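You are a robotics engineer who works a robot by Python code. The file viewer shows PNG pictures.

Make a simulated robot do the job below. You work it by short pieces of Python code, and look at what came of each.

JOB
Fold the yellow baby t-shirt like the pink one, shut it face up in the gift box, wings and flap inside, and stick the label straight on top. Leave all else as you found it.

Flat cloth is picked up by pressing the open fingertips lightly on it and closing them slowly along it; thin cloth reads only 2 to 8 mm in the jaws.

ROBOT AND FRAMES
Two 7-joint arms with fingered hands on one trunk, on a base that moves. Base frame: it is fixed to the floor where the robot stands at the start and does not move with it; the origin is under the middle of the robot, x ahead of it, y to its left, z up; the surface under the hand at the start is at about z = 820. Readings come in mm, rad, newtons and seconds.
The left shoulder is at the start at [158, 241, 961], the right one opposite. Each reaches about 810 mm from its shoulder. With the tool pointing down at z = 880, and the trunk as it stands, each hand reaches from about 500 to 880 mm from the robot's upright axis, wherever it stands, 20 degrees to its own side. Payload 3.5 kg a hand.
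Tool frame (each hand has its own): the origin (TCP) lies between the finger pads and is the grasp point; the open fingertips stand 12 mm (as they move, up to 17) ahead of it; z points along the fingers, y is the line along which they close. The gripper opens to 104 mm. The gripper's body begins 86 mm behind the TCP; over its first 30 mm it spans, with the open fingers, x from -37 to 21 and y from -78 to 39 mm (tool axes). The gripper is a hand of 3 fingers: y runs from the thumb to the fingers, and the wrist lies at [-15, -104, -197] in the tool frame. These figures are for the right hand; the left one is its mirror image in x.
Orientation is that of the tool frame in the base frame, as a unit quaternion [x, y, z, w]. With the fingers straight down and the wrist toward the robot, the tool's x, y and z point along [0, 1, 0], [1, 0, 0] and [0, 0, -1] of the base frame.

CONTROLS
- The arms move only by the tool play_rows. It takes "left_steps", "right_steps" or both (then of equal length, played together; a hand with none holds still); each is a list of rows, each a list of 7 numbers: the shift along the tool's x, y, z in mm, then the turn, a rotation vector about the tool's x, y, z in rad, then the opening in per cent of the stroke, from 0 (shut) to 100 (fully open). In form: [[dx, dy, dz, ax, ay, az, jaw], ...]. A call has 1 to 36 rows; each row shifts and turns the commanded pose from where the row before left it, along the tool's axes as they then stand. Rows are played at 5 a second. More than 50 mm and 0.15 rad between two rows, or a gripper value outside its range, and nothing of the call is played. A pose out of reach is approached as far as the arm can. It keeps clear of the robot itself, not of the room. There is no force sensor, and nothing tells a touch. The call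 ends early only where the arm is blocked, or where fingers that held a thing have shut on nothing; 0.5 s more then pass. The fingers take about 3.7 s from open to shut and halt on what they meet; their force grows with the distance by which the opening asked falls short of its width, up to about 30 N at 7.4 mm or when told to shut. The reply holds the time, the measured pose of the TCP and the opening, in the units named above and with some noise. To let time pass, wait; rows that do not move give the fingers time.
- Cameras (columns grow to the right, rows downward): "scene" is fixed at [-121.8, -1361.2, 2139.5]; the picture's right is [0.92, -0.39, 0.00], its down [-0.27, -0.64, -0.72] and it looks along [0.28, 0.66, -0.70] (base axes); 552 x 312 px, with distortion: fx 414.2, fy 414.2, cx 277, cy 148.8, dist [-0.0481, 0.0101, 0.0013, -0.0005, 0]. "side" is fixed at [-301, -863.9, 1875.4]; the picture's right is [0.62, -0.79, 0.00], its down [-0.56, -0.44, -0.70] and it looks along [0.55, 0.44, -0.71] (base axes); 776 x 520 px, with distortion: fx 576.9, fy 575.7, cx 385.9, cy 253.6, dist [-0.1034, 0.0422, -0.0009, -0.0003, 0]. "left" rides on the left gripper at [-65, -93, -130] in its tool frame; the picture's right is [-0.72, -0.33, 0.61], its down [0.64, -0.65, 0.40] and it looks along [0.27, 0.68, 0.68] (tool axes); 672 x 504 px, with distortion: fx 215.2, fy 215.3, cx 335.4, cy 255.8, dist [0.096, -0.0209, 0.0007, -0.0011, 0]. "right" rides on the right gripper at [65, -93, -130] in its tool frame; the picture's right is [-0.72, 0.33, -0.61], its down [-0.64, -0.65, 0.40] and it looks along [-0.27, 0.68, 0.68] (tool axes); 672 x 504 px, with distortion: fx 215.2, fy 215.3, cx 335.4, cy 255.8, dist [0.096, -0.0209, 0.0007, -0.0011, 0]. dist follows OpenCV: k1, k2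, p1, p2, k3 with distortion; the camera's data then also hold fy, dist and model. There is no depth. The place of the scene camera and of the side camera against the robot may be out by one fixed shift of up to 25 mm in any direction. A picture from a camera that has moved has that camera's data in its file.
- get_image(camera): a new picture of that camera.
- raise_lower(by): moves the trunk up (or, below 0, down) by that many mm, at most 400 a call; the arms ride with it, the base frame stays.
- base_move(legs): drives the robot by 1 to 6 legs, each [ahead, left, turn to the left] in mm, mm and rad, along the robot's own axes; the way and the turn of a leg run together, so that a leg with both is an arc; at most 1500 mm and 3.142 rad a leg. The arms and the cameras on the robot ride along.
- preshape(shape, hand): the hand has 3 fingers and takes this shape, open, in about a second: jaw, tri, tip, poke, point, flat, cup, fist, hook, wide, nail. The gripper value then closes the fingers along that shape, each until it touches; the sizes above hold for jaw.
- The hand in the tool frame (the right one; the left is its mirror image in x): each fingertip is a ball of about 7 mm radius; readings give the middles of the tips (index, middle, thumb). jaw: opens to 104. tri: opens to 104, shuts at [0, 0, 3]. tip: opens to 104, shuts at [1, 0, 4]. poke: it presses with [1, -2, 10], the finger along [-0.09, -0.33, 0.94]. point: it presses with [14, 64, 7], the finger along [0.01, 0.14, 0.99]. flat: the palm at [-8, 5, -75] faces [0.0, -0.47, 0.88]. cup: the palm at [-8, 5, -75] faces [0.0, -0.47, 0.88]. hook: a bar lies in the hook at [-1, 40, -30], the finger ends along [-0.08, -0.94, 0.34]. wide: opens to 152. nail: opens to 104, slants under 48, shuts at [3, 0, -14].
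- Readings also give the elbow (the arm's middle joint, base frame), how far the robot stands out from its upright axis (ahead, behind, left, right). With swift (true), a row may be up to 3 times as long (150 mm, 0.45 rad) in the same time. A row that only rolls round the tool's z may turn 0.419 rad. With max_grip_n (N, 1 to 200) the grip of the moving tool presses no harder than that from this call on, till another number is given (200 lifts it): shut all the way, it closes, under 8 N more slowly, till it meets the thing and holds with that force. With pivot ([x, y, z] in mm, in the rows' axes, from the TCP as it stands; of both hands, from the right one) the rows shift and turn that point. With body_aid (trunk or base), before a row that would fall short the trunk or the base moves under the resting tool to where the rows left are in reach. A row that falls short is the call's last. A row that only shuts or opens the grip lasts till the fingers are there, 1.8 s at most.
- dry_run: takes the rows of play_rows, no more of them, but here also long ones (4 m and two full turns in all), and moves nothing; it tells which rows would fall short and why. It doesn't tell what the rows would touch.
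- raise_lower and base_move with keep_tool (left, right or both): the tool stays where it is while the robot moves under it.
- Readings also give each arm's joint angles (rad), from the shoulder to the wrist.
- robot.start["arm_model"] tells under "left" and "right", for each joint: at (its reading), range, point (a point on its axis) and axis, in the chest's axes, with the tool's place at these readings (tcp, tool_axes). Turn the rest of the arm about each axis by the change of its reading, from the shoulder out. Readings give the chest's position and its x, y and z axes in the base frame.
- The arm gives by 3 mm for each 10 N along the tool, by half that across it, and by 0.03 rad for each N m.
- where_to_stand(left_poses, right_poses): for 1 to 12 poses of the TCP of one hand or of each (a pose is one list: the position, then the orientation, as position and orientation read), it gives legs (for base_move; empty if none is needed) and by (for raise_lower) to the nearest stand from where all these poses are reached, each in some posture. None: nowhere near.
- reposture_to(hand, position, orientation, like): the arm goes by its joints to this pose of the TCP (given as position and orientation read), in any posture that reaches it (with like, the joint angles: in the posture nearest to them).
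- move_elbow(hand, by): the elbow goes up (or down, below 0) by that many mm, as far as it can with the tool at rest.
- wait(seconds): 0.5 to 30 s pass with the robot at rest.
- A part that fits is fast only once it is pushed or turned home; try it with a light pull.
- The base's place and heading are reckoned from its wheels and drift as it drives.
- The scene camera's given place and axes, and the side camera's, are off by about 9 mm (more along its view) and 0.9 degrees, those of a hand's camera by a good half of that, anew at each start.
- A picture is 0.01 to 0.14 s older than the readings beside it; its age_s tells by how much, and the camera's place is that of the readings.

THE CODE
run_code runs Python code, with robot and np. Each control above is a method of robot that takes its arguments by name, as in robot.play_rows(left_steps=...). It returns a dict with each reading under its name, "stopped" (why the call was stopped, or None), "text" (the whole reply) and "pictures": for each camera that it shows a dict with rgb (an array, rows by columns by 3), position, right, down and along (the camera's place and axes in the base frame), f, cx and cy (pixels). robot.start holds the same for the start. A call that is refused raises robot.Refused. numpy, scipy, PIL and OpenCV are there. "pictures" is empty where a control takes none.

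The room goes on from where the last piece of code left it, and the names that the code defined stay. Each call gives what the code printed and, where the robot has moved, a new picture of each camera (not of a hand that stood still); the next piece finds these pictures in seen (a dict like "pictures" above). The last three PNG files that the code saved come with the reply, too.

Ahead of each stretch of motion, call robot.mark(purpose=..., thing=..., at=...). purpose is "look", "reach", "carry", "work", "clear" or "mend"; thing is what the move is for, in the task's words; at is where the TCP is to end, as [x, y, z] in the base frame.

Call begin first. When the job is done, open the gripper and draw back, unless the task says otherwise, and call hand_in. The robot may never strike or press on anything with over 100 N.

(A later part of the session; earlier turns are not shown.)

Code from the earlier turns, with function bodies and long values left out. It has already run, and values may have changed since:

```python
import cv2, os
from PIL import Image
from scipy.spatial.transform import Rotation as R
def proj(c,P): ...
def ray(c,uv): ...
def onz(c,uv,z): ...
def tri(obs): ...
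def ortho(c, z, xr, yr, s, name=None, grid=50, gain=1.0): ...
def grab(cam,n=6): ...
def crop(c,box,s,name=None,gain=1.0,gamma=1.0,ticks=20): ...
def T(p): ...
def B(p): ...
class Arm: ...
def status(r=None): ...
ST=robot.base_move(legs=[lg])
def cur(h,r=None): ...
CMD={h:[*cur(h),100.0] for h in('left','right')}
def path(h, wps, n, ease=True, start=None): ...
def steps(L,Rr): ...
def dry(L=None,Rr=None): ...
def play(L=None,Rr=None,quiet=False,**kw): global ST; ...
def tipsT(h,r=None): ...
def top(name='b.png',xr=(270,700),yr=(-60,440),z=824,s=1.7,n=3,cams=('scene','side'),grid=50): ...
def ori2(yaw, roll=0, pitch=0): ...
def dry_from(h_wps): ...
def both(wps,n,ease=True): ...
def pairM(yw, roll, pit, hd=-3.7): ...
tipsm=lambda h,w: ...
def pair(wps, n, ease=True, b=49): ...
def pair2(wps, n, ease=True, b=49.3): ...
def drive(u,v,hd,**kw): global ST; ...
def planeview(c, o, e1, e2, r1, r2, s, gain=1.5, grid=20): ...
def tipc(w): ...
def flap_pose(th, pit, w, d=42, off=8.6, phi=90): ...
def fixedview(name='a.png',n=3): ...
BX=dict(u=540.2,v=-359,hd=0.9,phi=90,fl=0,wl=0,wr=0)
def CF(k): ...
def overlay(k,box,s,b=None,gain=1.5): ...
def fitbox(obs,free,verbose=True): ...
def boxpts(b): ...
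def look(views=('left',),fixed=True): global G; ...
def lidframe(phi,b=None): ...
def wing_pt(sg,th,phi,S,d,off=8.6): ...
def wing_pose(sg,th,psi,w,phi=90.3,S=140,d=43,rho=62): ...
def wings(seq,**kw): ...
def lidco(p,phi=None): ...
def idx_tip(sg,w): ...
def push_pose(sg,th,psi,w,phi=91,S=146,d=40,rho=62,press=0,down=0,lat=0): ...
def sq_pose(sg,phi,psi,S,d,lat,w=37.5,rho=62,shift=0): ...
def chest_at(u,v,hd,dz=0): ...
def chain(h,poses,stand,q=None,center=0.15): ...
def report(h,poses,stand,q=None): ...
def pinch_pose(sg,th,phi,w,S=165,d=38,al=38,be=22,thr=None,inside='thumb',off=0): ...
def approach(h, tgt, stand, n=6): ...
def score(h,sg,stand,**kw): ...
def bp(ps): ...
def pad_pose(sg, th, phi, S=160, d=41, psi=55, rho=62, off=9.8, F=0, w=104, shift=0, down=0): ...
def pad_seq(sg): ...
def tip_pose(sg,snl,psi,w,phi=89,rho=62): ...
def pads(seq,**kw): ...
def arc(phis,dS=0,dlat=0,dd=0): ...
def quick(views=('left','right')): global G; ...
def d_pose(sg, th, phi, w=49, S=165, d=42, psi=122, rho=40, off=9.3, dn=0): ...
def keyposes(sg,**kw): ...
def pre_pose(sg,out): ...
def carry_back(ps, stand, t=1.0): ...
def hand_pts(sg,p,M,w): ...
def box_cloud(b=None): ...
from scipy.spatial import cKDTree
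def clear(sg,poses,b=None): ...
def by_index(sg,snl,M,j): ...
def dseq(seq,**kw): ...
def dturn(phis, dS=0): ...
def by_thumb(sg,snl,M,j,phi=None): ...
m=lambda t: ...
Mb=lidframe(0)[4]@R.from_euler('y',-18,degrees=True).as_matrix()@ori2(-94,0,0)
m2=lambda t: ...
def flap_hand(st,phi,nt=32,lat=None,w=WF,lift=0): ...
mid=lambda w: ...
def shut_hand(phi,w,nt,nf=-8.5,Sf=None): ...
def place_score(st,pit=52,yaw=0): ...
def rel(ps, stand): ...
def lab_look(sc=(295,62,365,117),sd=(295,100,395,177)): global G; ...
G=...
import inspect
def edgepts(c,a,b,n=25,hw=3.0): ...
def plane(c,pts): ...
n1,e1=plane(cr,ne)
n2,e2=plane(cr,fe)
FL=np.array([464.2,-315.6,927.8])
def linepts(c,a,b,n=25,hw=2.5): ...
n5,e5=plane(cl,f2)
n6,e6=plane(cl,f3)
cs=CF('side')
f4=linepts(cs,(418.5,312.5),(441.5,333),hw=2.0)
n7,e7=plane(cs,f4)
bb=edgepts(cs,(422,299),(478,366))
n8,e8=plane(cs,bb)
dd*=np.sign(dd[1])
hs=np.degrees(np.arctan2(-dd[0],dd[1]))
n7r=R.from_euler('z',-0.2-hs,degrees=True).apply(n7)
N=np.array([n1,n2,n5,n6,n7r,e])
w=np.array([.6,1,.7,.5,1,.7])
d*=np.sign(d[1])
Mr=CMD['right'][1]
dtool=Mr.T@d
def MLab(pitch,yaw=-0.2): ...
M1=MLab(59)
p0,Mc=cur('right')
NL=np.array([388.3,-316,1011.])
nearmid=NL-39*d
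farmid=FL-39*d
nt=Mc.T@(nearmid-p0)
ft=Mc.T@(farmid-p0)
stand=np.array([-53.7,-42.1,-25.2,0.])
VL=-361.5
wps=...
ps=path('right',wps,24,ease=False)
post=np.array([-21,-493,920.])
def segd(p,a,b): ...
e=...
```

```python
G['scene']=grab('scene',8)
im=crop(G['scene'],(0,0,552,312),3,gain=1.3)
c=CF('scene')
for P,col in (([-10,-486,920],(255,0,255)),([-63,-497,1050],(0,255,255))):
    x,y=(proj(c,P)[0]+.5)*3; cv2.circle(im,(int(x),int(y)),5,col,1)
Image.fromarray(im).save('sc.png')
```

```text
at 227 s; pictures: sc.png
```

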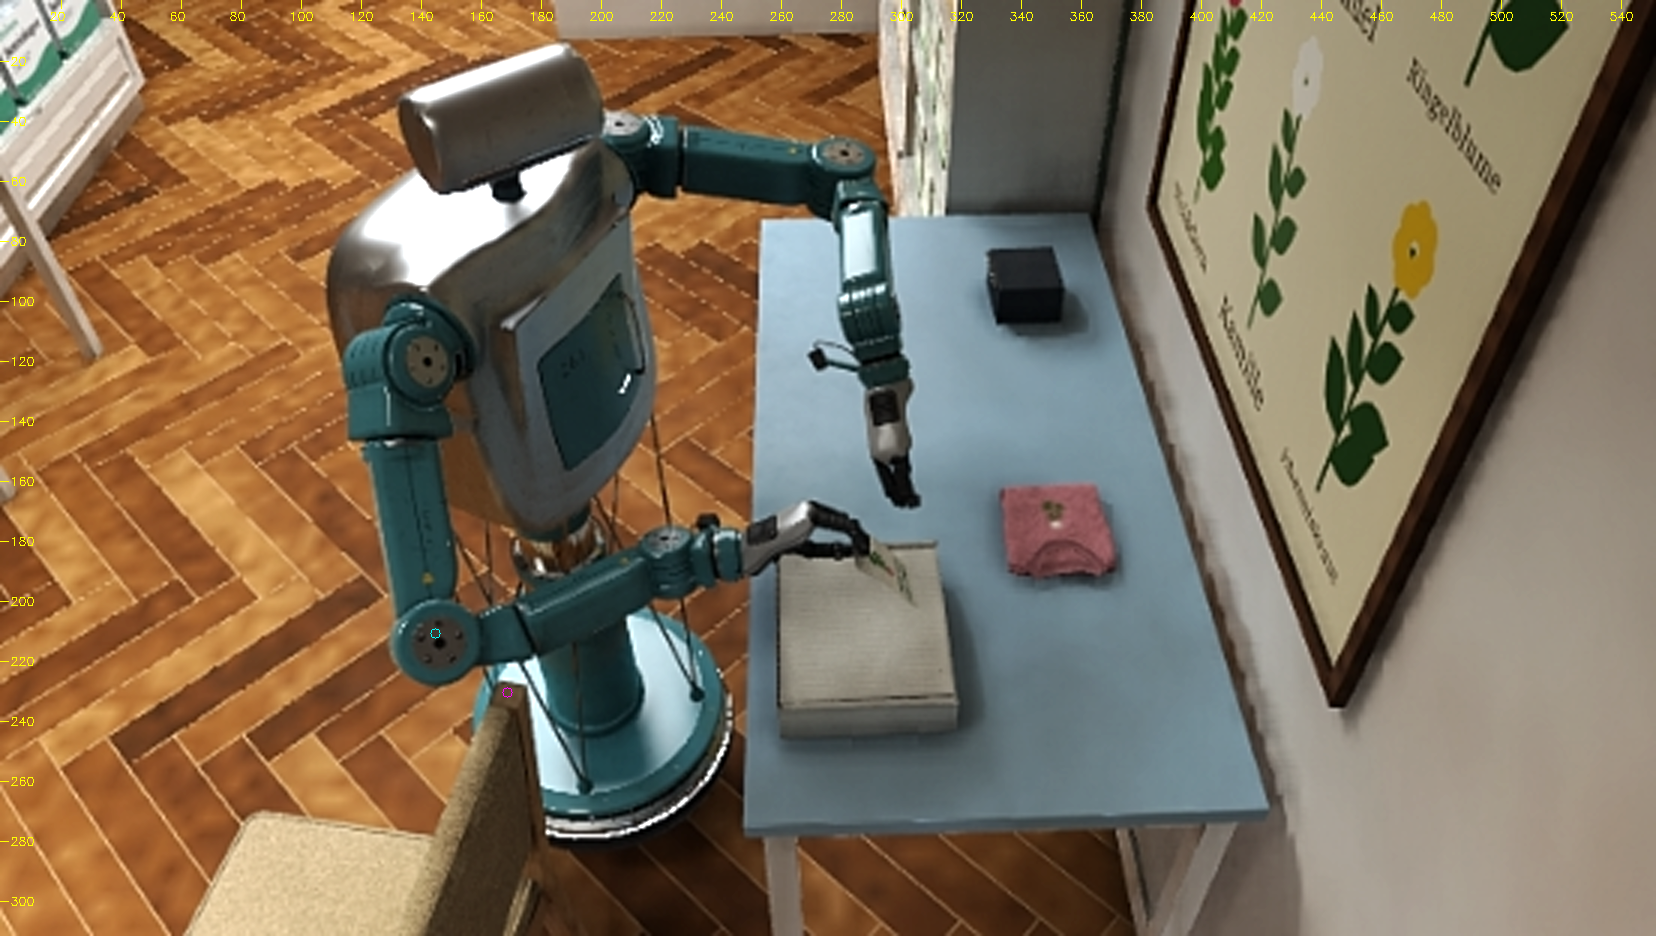

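```python
robot.mark(purpose='carry',thing='label',at=B(np.array([359,VL,909.])).round().tolist())
ST=robot.move_elbow(hand='right',by=55); status()
print(cur('right')[0]-CMD['right'][0])
MP=R.from_euler('x',-4.0,degrees=True).as_matrix()@Mb
print((MP@np.array(ST['left_fingertips']).T).T.round(1))
Rr=path('right',[((390,VL,969),MLab(59),0)],5)
L=path('left',[((470,-300,972),MP,38)],5)
r=dry(L,Rr)
if 'every row is in reach' in r['text']:
    play(L,Rr)
    for k in ('left','right','side'): G[k]=grab(k,10)
```

```text
t 227.7 stopped None base [-54.  -42.6] -25.2 chest [ -22.  -56. 1256.]
  left [ 462.8 -240.2  999.5] y [-0.05 -1.   -0.02] z [ 0.31  0.01 -0.95] w 40.1 tips [[-6.3, 26.8, 4.0], [10.9, 26.7, 3.8], [-0.2, -27.6, 3.2]] q [ 1.51  0.5  -1.55  1.64  1.13 -0.89 -0.02] elb [ 399.  141. 1211.]
  right [ 394.6 -353.5 1007.5] y [0.51 0.01 0.86] z [ 0.86  0.03 -0.51] w 6.0 tips [[6.3, 7.3, 2.8], [-11.0, 8.8, 3.7], [-0.4, -3.9, 1.3]] q [ 0.9   0.82 -1.46  1.94 -1.06 -0.77  2.03] elb [ -43. -535. 1099.]
[-0.85779154 -1.39792477 -0.4       ]
[[ -6.4 -26.7  -4.5]
 [  9.9 -27.3   1.1]
 [  2.5  27.3  -4.4]]
left_steps 5 max step 16.8 0.018
right_steps 5 max step 10.0 0.024
every row is in reach
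left fingertips at the last pose, as now bent (base frame): [[316.0, -471.0, 968.0], [331.0, -478.0, 973.0], [344.0, -423.0, 968.0]]
right fingertips at the last pose, as now bent (base frame): [[243.0, -475.0, 974.0], [237.0, -491.0, 974.0], [234.0, -477.0, 965.0]]
left err [-0.1 -1.2 -0.2] [ 0.2 -0.1  0.1]
right err [-1.3 -1.5 -0.3] [-0.1  0.2  0. ]
t 229.1 stopped None base [-54.  -42.6] -25.2 chest [ -22.  -56. 1256.]
  left [ 469.9 -301.2  971.8] y [-0.06 -1.    0.04] z [ 0.31 -0.06 -0.95] w 40.1 tips [[-6.3, 26.8, 4.0], [10.9, 26.7, 3.8], [-0.2, -27.6, 3.2]] q [ 1.44  0.32 -1.55  1.39  1.1  -0.77 -0.09] elb [ 387.   90. 1188.]
  right [ 388.7 -363.   968.7] y [ 0.52 -0.07  0.85] z [ 0.86 -0.01 -0.52] w 6.5 tips [[4.8, 5.8, 2.7], [-11.0, 8.8, 3.7], [-0.4, -3.9, 1.3]] q [ 0.82  0.78 -1.48  1.85 -1.14 -0.86  2.13] elb [ -46. -523. 1081.]
at 229 s; pictures: scene, right, left, side
```

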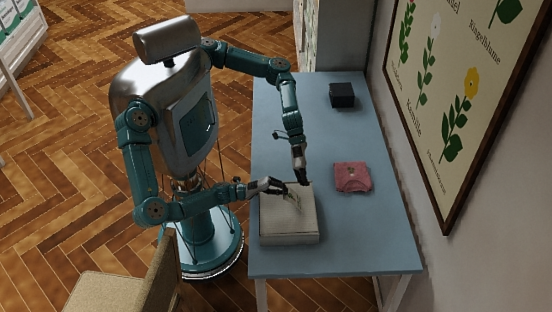

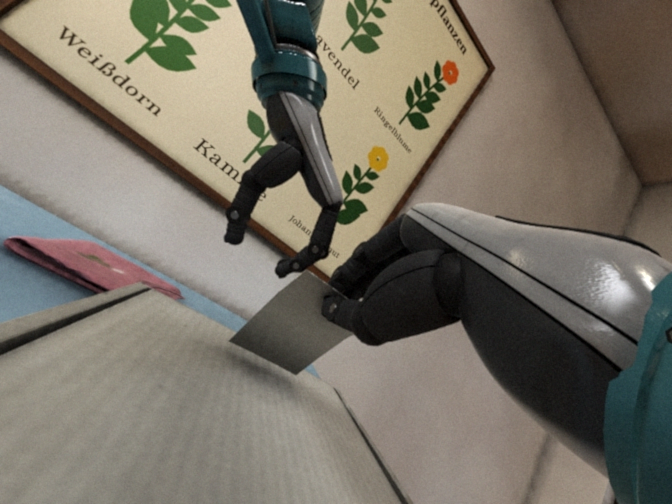

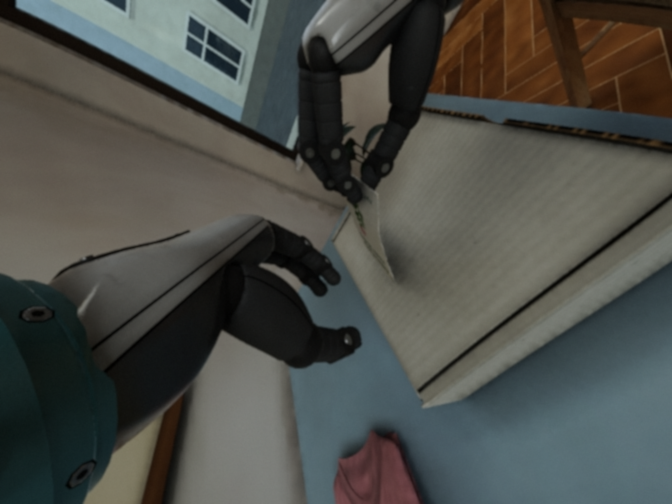

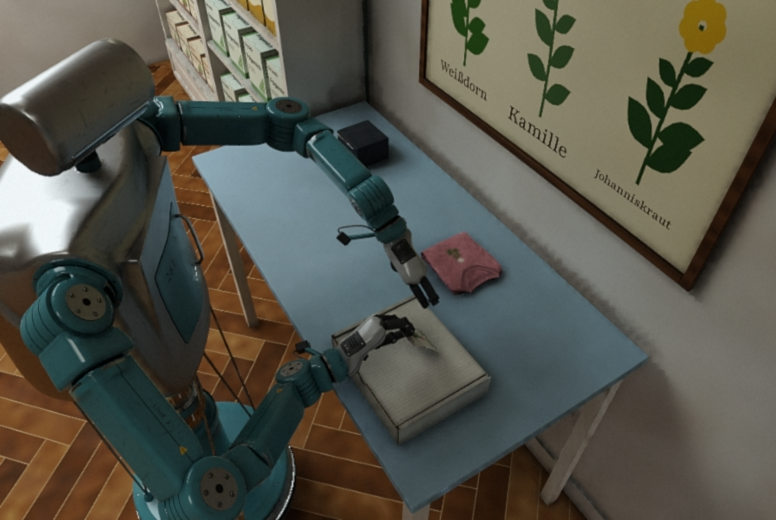

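```python
status()
for k in ('left','right','side','scene'): G[k]=grab(k,12)
crop(G['right'],(215,255,375,390),9,'lab.png',gain=1.6,ticks=10)
g=G['left']['rgb'].astype(np.float32); hp=g-cv2.GaussianBlur(g,(0,0),6)
a=crop(np.clip(128+hp*6,0,255).astype(np.uint8),(325,170,415,295),9,ticks=10); b=crop(G['left'],(325,170,415,295),9,gain=2.0,ticks=10)
Image.fromarray(np.hstack([a,b])).save('lab2.png')
g=G['side']['rgb'].astype(np.float32); hp=g-cv2.GaussianBlur(g,(0,0),6)
a=crop(np.clip(128+hp*5,0,255).astype(np.uint8),(390,305,460,370),10,ticks=10); b=crop(G['side'],(390,305,460,370),10,gain=1.8,ticks=10)
Image.fromarray(np.hstack([a,b])).save('sd.png')
```

```text
t 229.1 stopped None base [-54.  -42.6] -25.2 chest [ -22.  -56. 1256.]
  left [ 469.9 -301.2  971.8] y [-0.06 -1.    0.04] z [ 0.31 -0.06 -0.95] w 40.1 tips [[-6.3, 26.8, 4.0], [10.9, 26.7, 3.8], [-0.2, -27.6, 3.2]] q [ 1.44  0.32 -1.55  1.39  1.1  -0.77 -0.09] elb [ 387.   90. 1188.]
  right [ 388.7 -363.   968.7] y [ 0.52 -0.07  0.85] z [ 0.86 -0.01 -0.52] w 6.5 tips [[4.8, 5.8, 2.7], [-11.0, 8.8, 3.7], [-0.4, -3.9, 1.3]] q [ 0.82  0.78 -1.48  1.85 -1.14 -0.86  2.13] elb [ -46. -523. 1081.]
at 229 s; pictures: lab.png, lab2.png, sd.png
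```

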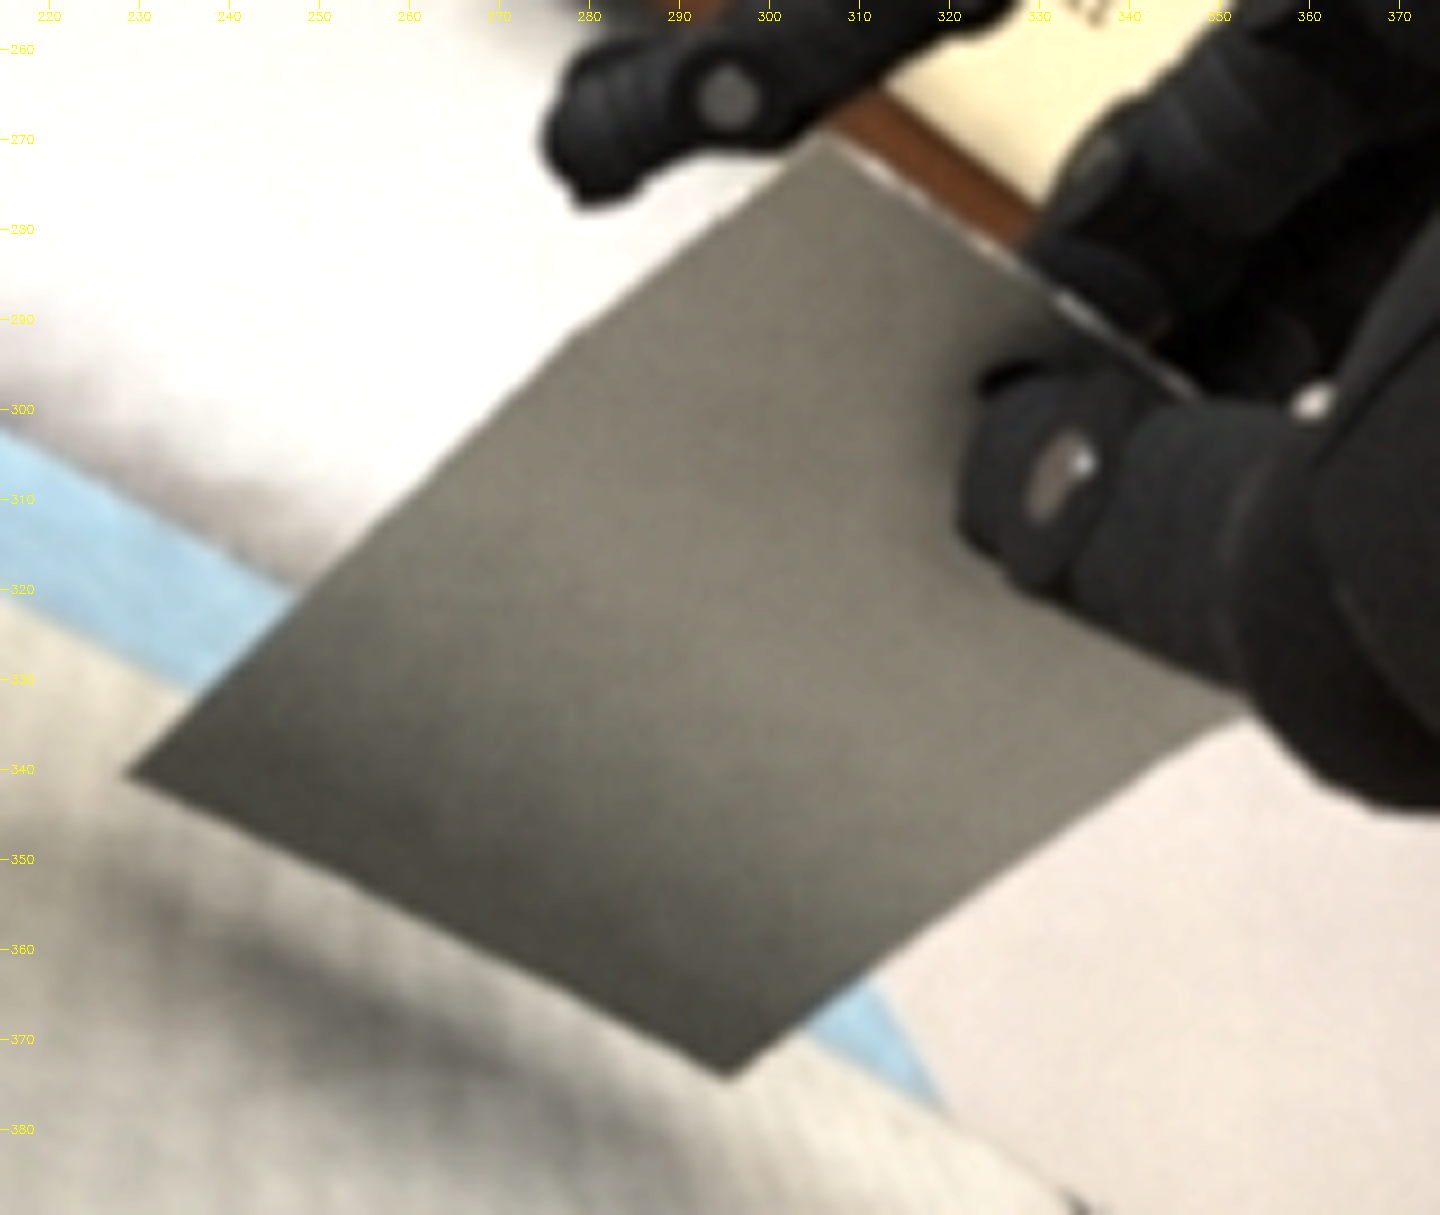

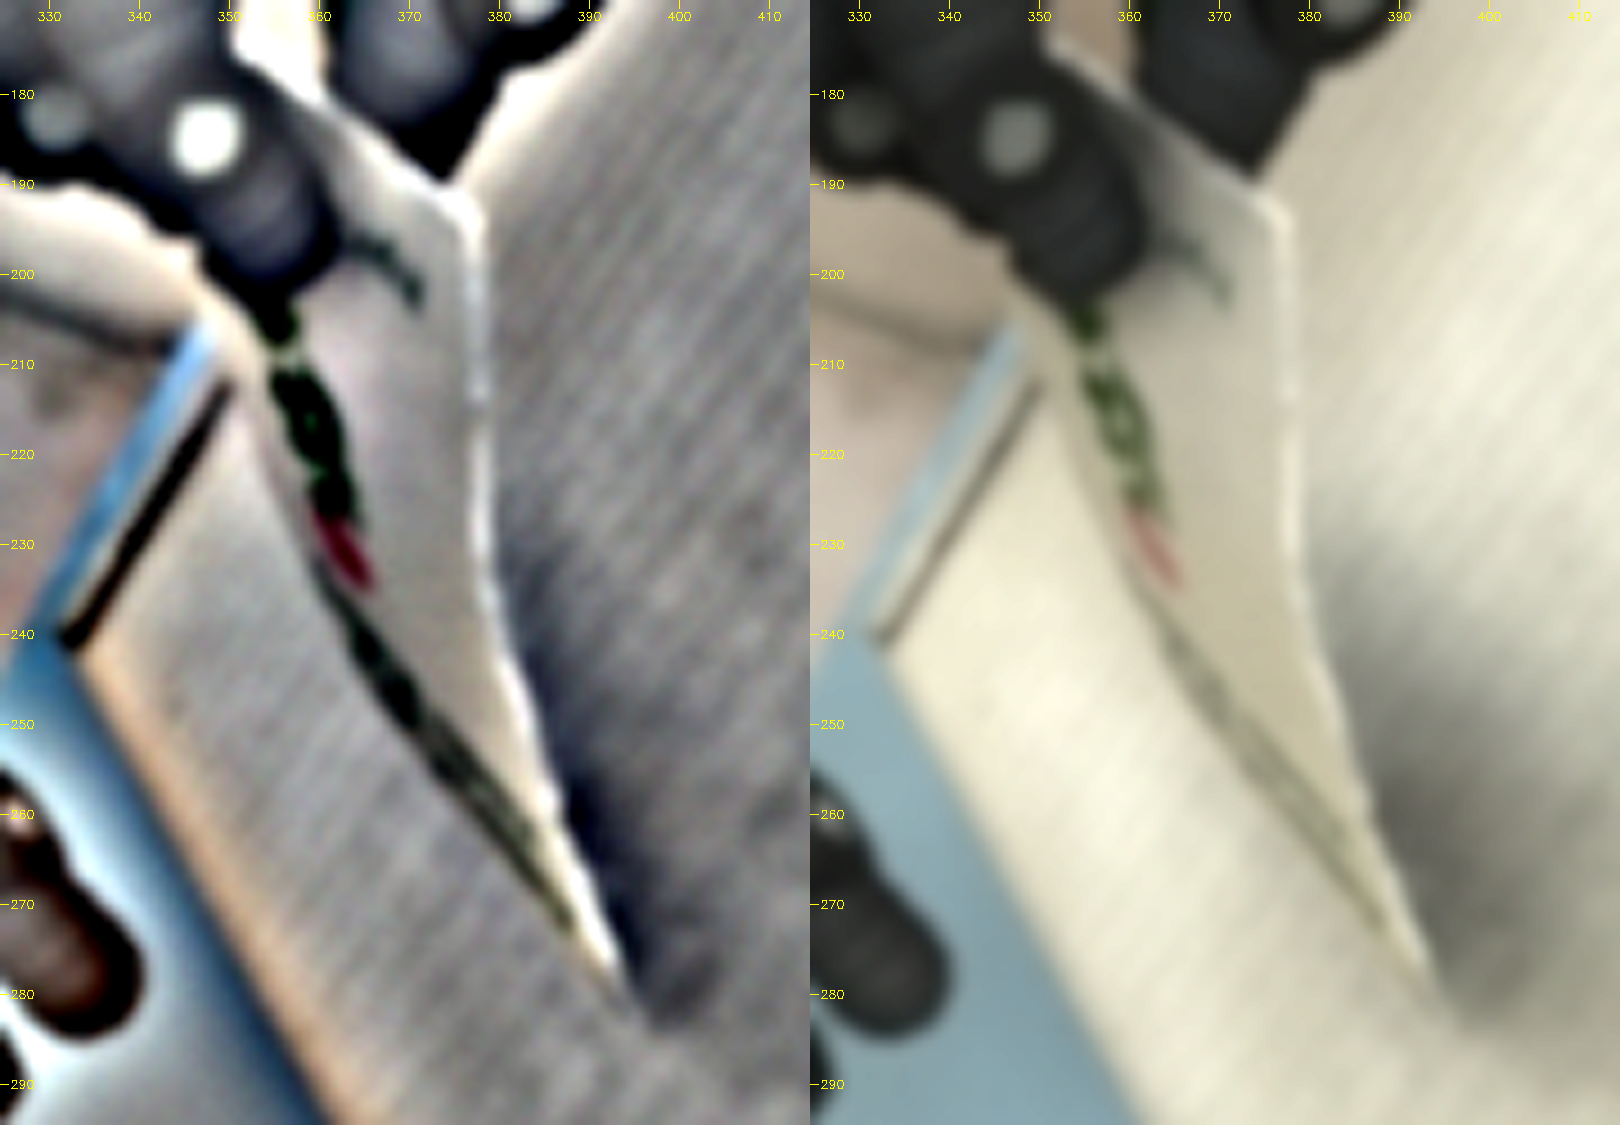

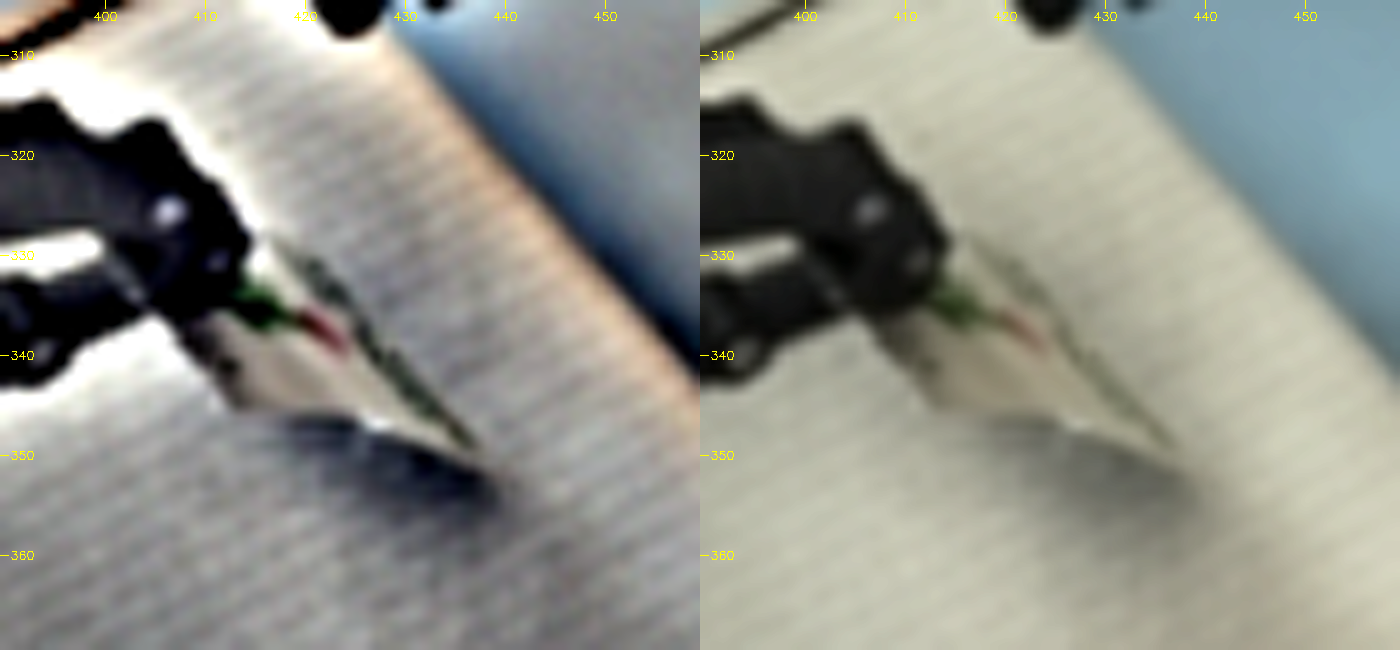

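```python
cl,cr,cs=CF('left'),CF('right'),CF('side')
ne=edgepts(cr,(309,272),(326,283),hw=2); fe=edgepts(cr,(233,343),(291,372.5))
n1,e1=plane(cr,ne); n2,e2=plane(cr,fe)
ne2=edgepts(cl,(361,181.5),(373,189.5),hw=2); n3,e3=plane(cl,ne2)
f2=linepts(cl,(380,263),(390,275),hw=2); n5,e5=plane(cl,f2)
tx=linepts(cl,(366,243),(383,263),hw=3); n6,e6=plane(cl,tx)
f4=linepts(cs,(421,332),(436,347.5),hw=2.5); n7,e7=plane(cs,f4); n7r=R.from_euler('z',-0.2-hs,degrees=True).apply(n7)
NL,r1=tri([(cl,(378,192)),(cr,(306.5,270))]); FL,r2=tri([(cl,(395.5,282.5)),(cr,(228,340.5))]); print(NL,r1,FL,r2)
e=(FL-NL)/np.linalg.norm(FL-NL)
N=np.array([n1,n2,n3,n5,n6,n7r,e]); w=np.array([.4,1,.3,.3,.6,.5,.8])
d=np.linalg.svd(N*w[:,None])[2][2]; d*=np.sign(d[1]); print(d.round(4),np.degrees(N@d).round(2),'yaw',np.degrees(np.arctan2(-d[0],d[1])),'roll',np.degrees(np.arcsin(d[2])))
print(N.round(2))
v=ray(cr,(295.5,375))[0]
for W in (74,76,78,80):
    t=(FL[1]-W-cr['position'][1])/v[1]; print(W,(cr['position']+t*v).round(1))
for n,uv in [('tBL',(423,407)),('hL',(419,391)),('hR',(332,241.5))]: print(n,onz(cl,uv,884.5).round(1))
Image.fromarray(overlay('left',(250,60,672,450),3,gain=1.6)).save('ol.png')
```

```text
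[ 383.4 -327.1  973.4] [0.5 0.5] [ 456.1 -327.3  890.1] [0.3 0.3]
[-0.0128  0.9998 -0.0157] [ 0.88  0.07 -0.47  1.97 -0.88  0.79  0.09] yaw 0.7323448577560001 roll -0.8978407655723102
[[-0.1   0.03  0.99]
 [-0.3  -0.02 -0.95]
 [-0.99 -0.02 -0.13]
 [-0.89  0.02 -0.45]
 [-0.91 -0.03 -0.4 ]
 [-0.91 -0.   -0.42]
 [ 0.66 -0.   -0.75]]
74 [ 454.1 -401.3  891.6]
76 [ 457.9 -403.3  890.4]
78 [ 461.7 -405.3  889.3]
80 [ 465.5 -407.3  888.1]
tBL [ 509.3 -235.8  884.5]
hL [ 504.7 -245.5  884.5]
hR [ 506.6 -484.1  884.5]
at 229 s; pictures: ol.png
```

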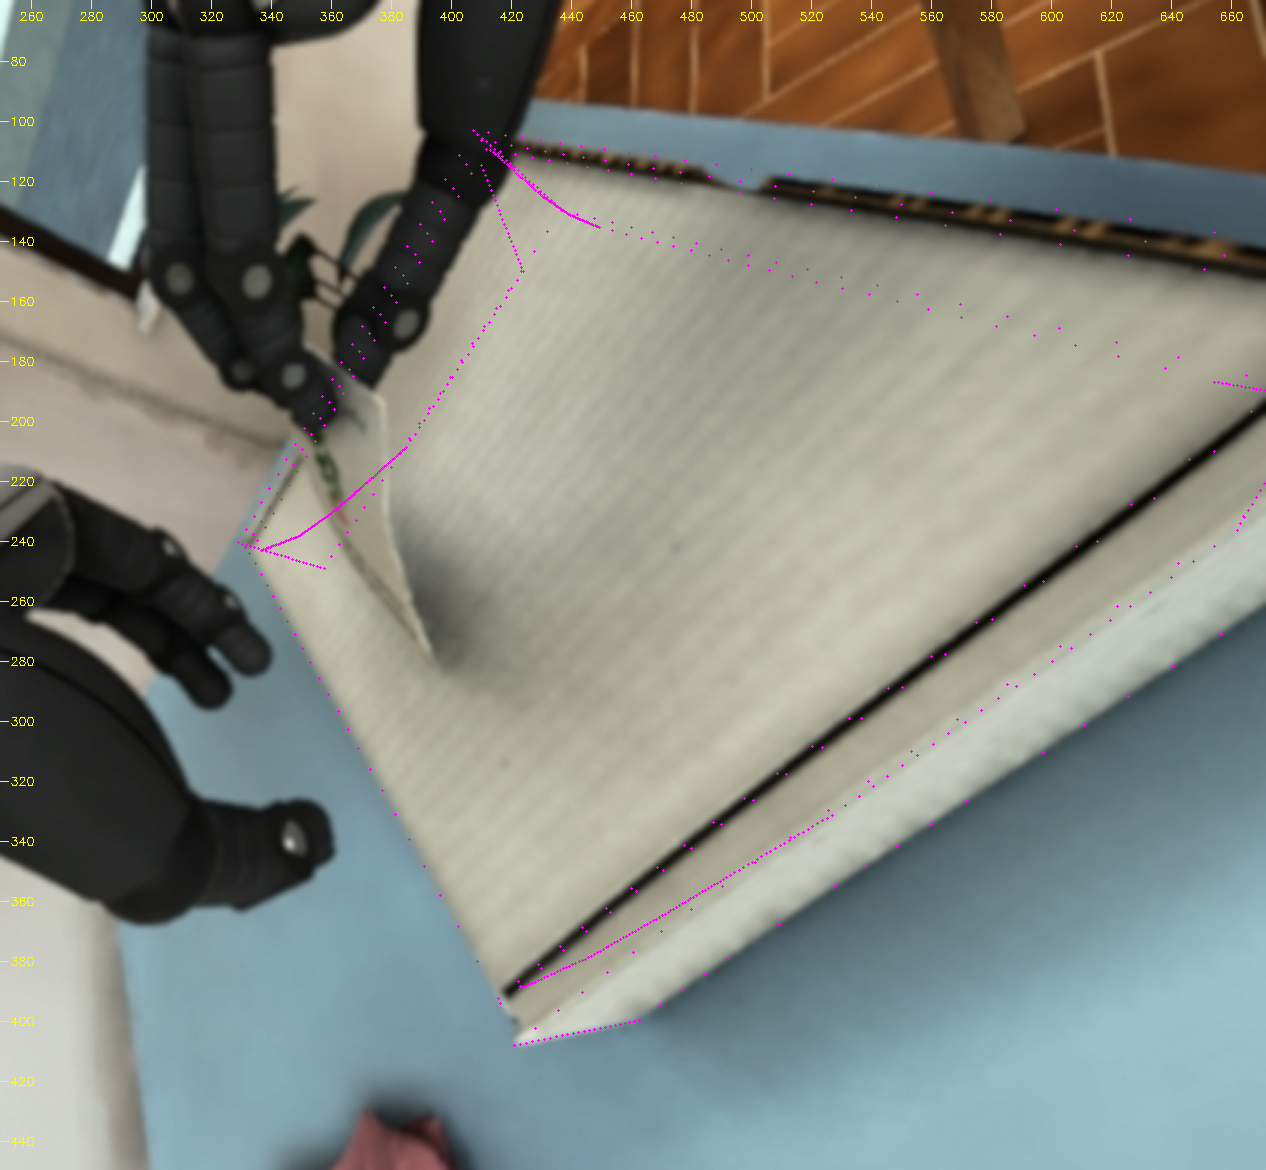

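```python
dtool=cur('right')[1].T@(np.array([-0.009,1,-0.010])); dtool/=np.linalg.norm(dtool); print(dtool.round(4))
off=np.array([1.3,1.5,0.3]); VA=-363.0
Rr=path('right',[(np.array([391,VA,962.5])+off,MLab(59,0),0,1.2),(np.array([375,VA,942.5])+off,MLab(58,0),0,4),(np.array([364.5,VA,923])+off,MLab(57,0),0,6.8),(np.array([359.5,VA,909.5])+off,MLab(56,0),0,9)],11)
L=path('left',[((463,-335,958),MP,38,4),((452,-361,925),MP,38,7),((449,-363.8,904),MP,38,9)],11)
print('clear R',clear(-1,Rr) )
for a,b in zip(L,Rr):
    print(a[0].round(0),b[0].round(0),cKDTree(hand_pts(1,a[0],a[1],40)).query(hand_pts(-1,b[0],b[1],6))[0].min().round(0))
r=dry(L,Rr)
if 'every row is in reach' in r['text']:
    robot.mark(purpose='carry',thing='label',at=B(np.array([359.5,VA,909.5])).round().tolist())
    play(L,Rr)
    for k in ('left','right','side','scene'): G[k]=grab(k,10)
    crop(G['left'],(280,120,560,400),4,'l.png',gain=1.7)
    crop(G['right'],(200,220,440,420),5,'r.png',gain=1.6)
    crop(G['side'],(320,285,500,450),6,'s.png',gain=1.5)
```

```text
[ 0.996  -0.0881 -0.012 ]
clear R [74. 71. 66. 59. 52. 44. 37. 30. 25. 21. 18.]
[ 470. -305.  972.] [ 392. -362.  967.] 57.0
[ 469. -311.  970.] [ 392. -362.  963.] 55.0
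[ 467. -318.  968.] [ 390. -362.  957.] 56.0
[ 465. -326.  963.] [ 383. -362.  950.] 60.0
[ 463. -335.  958.] [ 376. -362.  943.] 65.0
[ 459. -345.  949.] [ 372. -362.  936.] 66.0
[ 455. -355.  937.] [ 368. -362.  929.] 64.0
[ 452. -361.  926.] [ 365. -362.  922.] 62.0
[ 450. -363.  917.] [ 363. -362.  917.] 61.0
[ 449. -364.  909.] [ 362. -362.  913.] 61.0
[ 449. -364.  904.] [ 361. -362.  910.] 61.0
left_steps 11 max step 16.5 0.0
right_steps 11 max step 9.9 0.007
every row is in reach
left fingertips at the last pose, as now bent (base frame): [[274.0, -524.0, 900.0], [289.0, -530.0, 905.0], [301.0, -476.0, 900.0]]
right fingertips at the last pose, as now bent (base frame): [[215.0, -465.0, 913.0], [210.0, -481.0, 915.0], [206.0, -466.0, 906.0]]
left err [-1.  -1.3  0.3] [-0.  -0.2 -0. ]
right err [-0.6 -1.2  0.3] [ 0.1 -0.2 -0. ]
t 231.8 stopped None base [-54.  -42.6] -25.2 chest [ -22.  -56. 1256.]
  left [ 448.  -365.1  904.3] y [-0.06 -1.    0.05] z [ 0.31 -0.07 -0.95] w 40.1 tips [[-6.3, 26.8, 4.0], [10.9, 26.7, 3.8], [-0.2, -27.6, 3.2]] q [ 1.31  0.05 -1.57  1.04  1.04 -0.65 -0.14] elb [ 350.   18. 1151.]
  right [ 360.2 -362.7  910.1] y [ 0.55 -0.09  0.83] z [ 0.83 -0.01 -0.56] w 6.5 tips [[4.8, 5.8, 2.7], [-11.0, 8.8, 3.7], [-0.4, -3.9, 1.3]] q [ 0.73  0.77 -1.53  1.77 -1.26 -0.9   2.24] elb [ -60. -514. 1065.]
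at 232 s; pictures: scene, right, left, side, l.png, r.png, s.png
```

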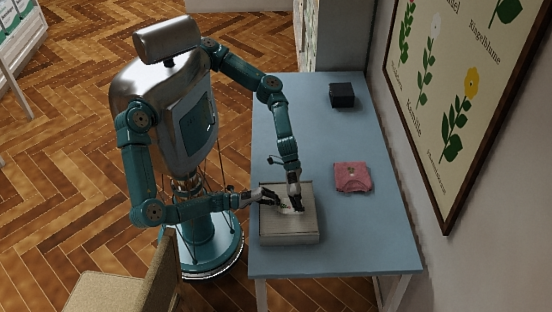

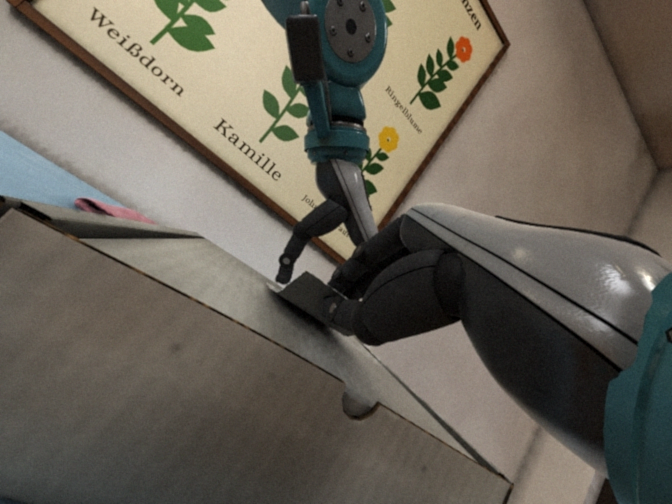

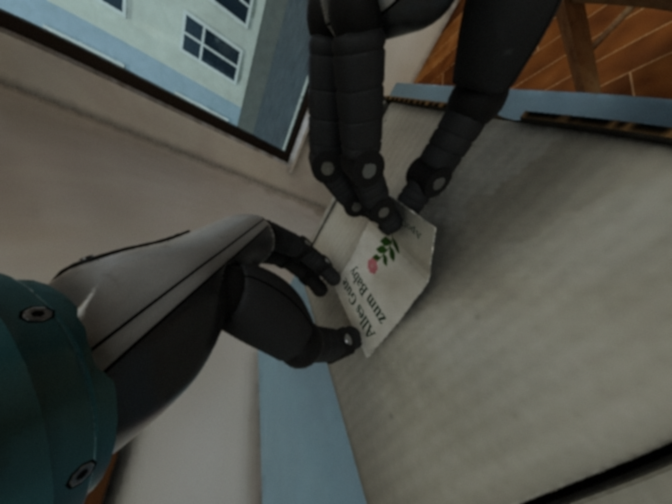

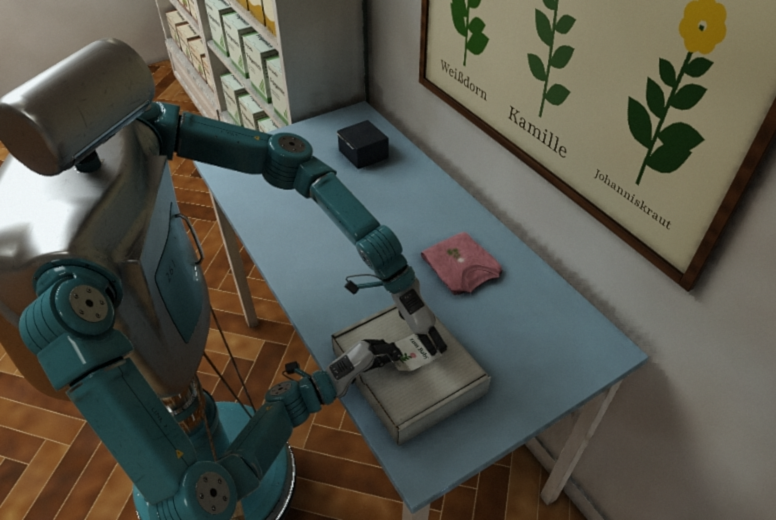

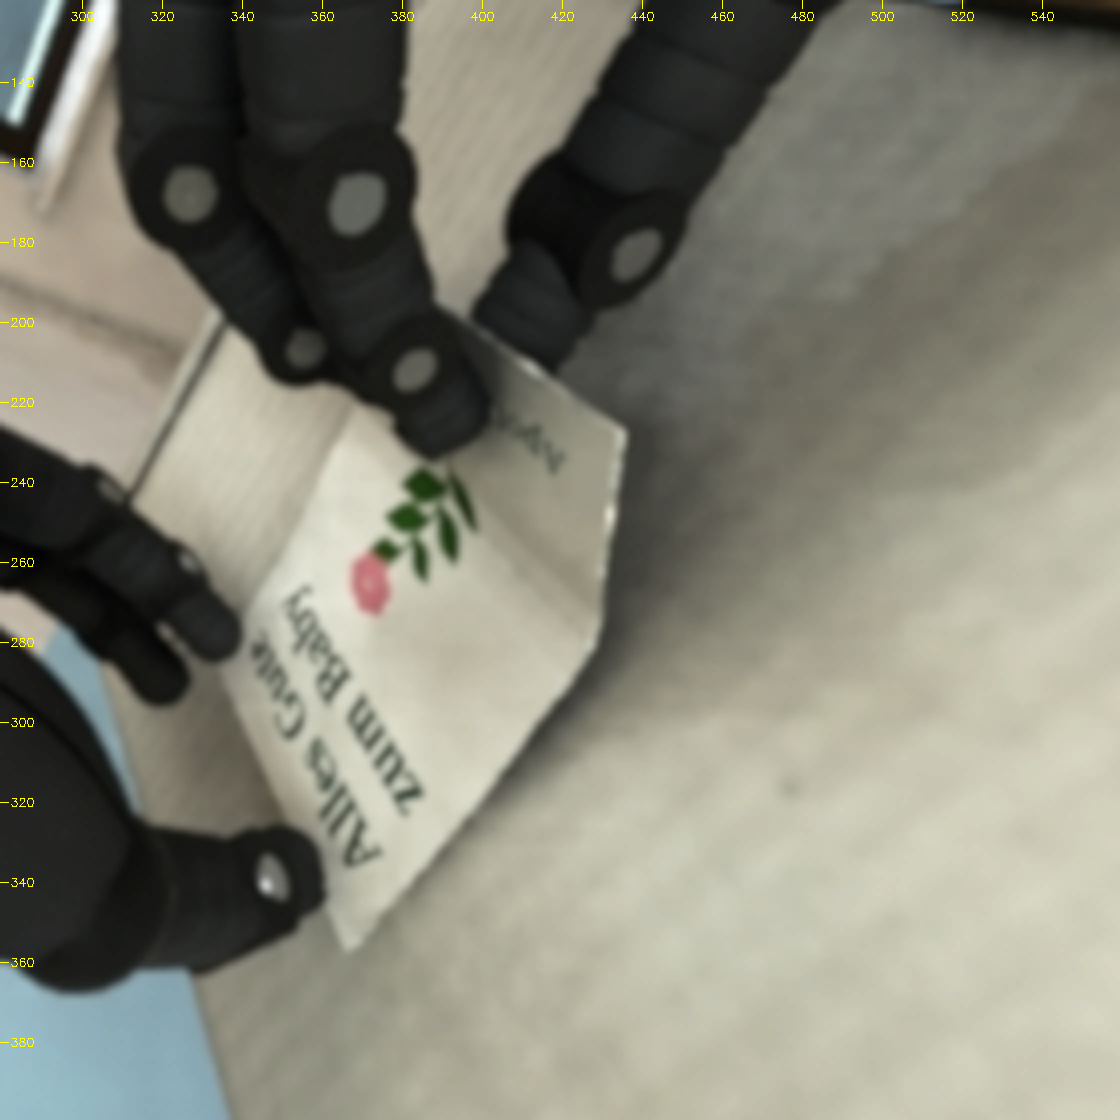

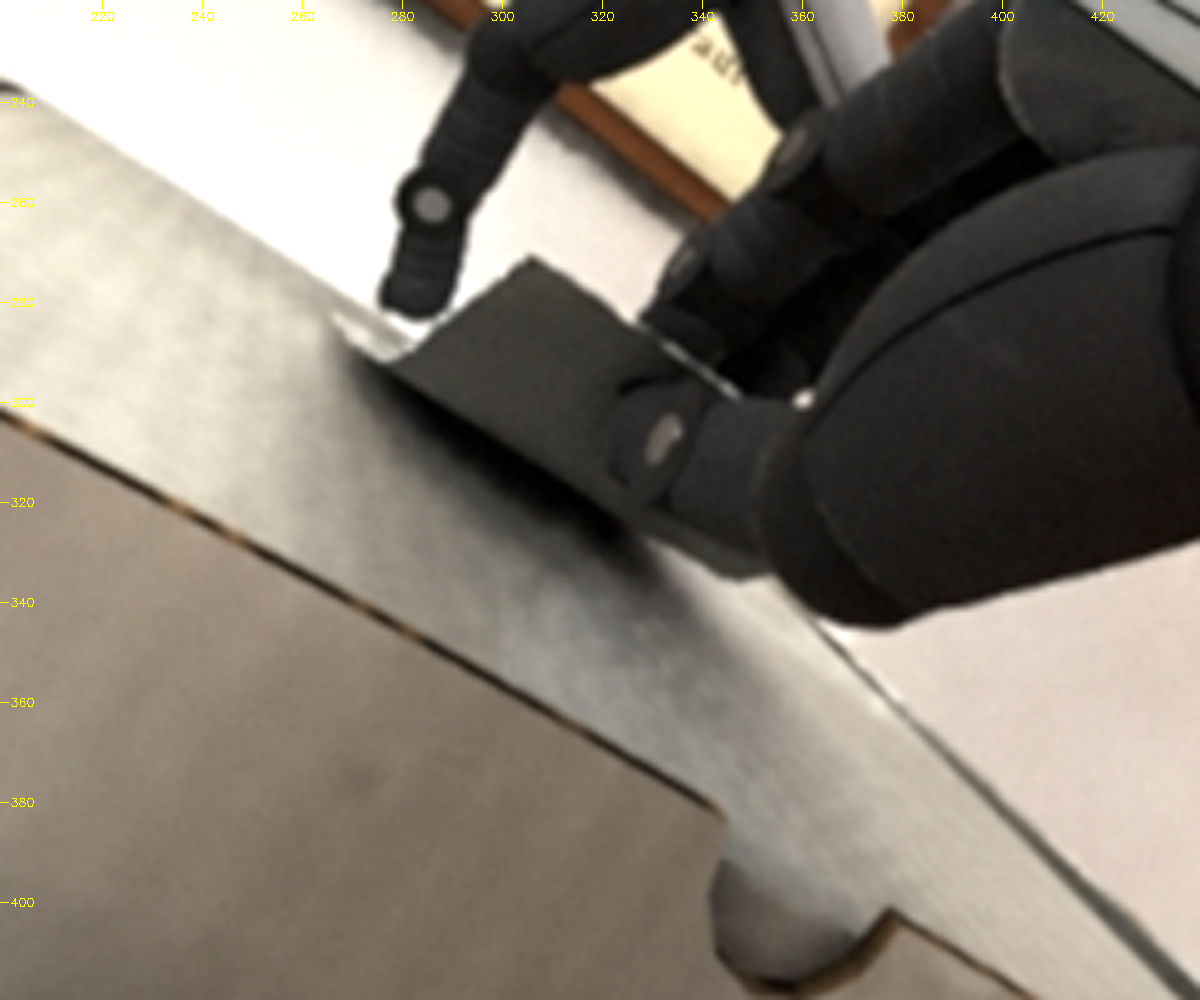

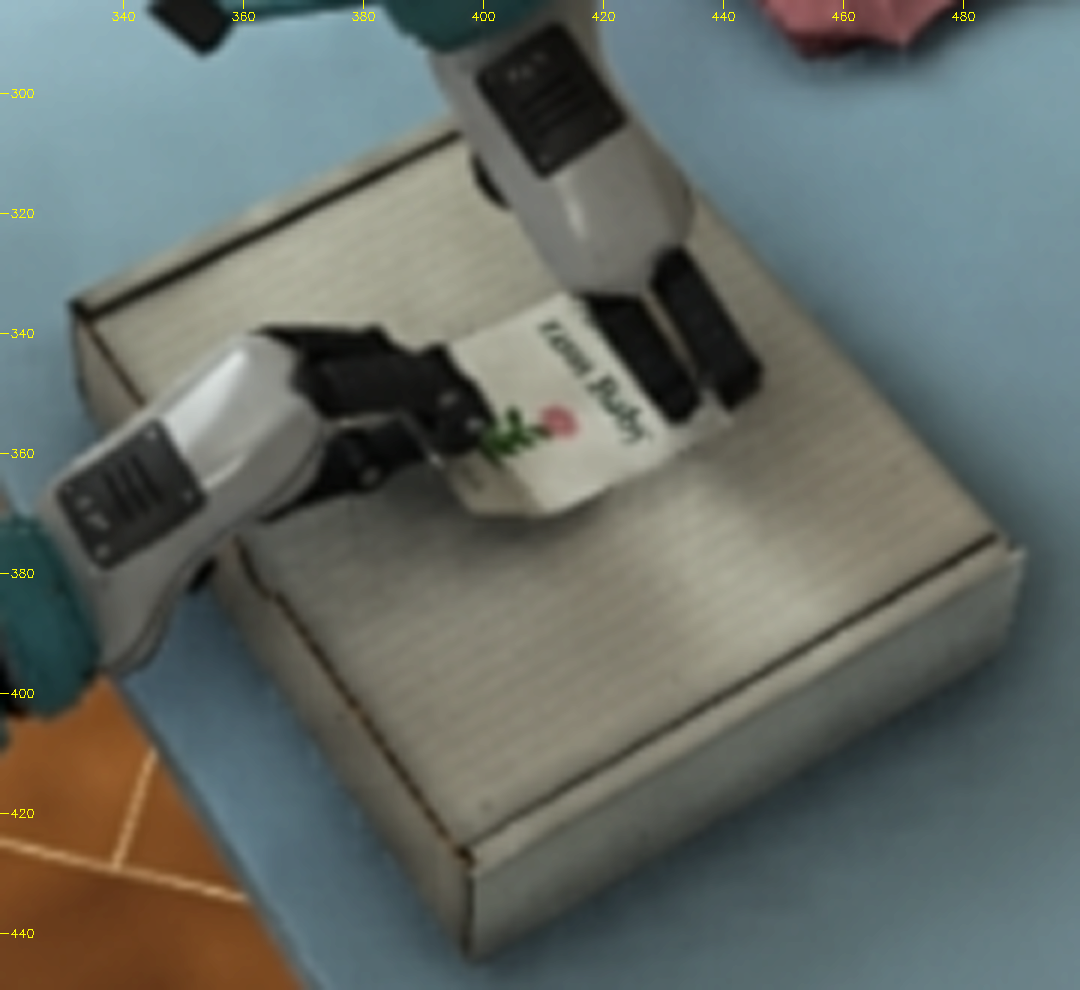

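```python
cl,cr,cs=CF('left'),CF('right'),CF('side')
def yawof(c,pts,z,axis):
    P=onz(c,pts,z); m=P.mean(0); dd=np.linalg.svd((P-m)[:,:2])[2][0]
    if axis=='v': dd*=np.sign(dd[1]); return np.degrees(np.arctan2(-dd[0],dd[1])).round(2),m.round(1)
    dd*=np.sign(dd[0]); return np.degrees(np.arctan2(dd[1],dd[0])).round(2),m.round(1)
print('FL',tri([(cl,(367,357)),(cr,(266.5,283.5))]))
print('fold',tri([(cl,(429,281)),(cr,(278,292))]))
print('NL',tri([(cl,(436.5,227)),(cr,(306,270.5))]))
print('FL z885',onz(cl,(367,357),885),'FR',onz(cl,(334.5,288),885))
print('far edge',yawof(cl,edgepts(cl,(338,296),(351,324),hw=2),885,'v'))
print('left edge',yawof(cl,edgepts(cl,(371,352.5),(398,321),hw=2.5),885.5,'u'))
print('back edge',yawof(cl,edgepts(cl,(334,385),(360,485),hw=4),884,'v'))
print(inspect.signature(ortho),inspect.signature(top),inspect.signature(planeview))
def topview(c,z,u0,u1,v0,v1,s=4,gain=1.6):
    U,V=np.meshgrid(np.arange(u1,u0,-1/s),np.arange(v1,v0,-1/s),indexing='ij')
    q=proj(c,np.stack([U.ravel(),V.ravel(),np.full(U.size,z)],1)).reshape(*U.shape,2).astype(np.float32)
    im=cv2.remap(c['rgb'],q[...,0].copy(),q[...,1].copy(),cv2.INTER_CUBIC); im=np.clip(im*gain,0,255).astype(np.uint8)
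    for u in range(int(np.ceil(u0/20)*20),int(u1),20):
        y=int((u1-u)*s); cv2.line(im,(0,y),(10,y),(255,255,0),1); cv2.putText(im,str(u),(12,y+4),0,0.4,(255,255,0),1)
    for v in range(int(np.ceil(v0/20)*20),int(v1),20):
        x=int((v1-v)*s); cv2.line(im,(x,0),(x,10),(255,255,0),1); cv2.putText(im,str(v),(x-16,22),0,0.4,(255,255,0),1)
    return im
Image.fromarray(topview(cl,885,280,530,-510,-220)).save('tv.png')
print(tipsT('left').round(1))
```

```text
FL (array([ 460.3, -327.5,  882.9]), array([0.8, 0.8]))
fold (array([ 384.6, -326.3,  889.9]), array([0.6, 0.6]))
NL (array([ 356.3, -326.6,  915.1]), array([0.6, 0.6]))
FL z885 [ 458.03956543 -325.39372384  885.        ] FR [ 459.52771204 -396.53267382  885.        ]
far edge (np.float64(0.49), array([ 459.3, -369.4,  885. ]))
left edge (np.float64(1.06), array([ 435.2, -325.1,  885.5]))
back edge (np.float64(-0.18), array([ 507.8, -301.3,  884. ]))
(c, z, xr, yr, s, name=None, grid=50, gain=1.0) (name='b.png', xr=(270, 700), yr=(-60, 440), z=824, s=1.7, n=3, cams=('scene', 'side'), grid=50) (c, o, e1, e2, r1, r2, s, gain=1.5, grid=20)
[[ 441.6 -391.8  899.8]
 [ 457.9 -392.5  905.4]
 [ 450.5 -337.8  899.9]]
at 232 s; pictures: tv.png
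```

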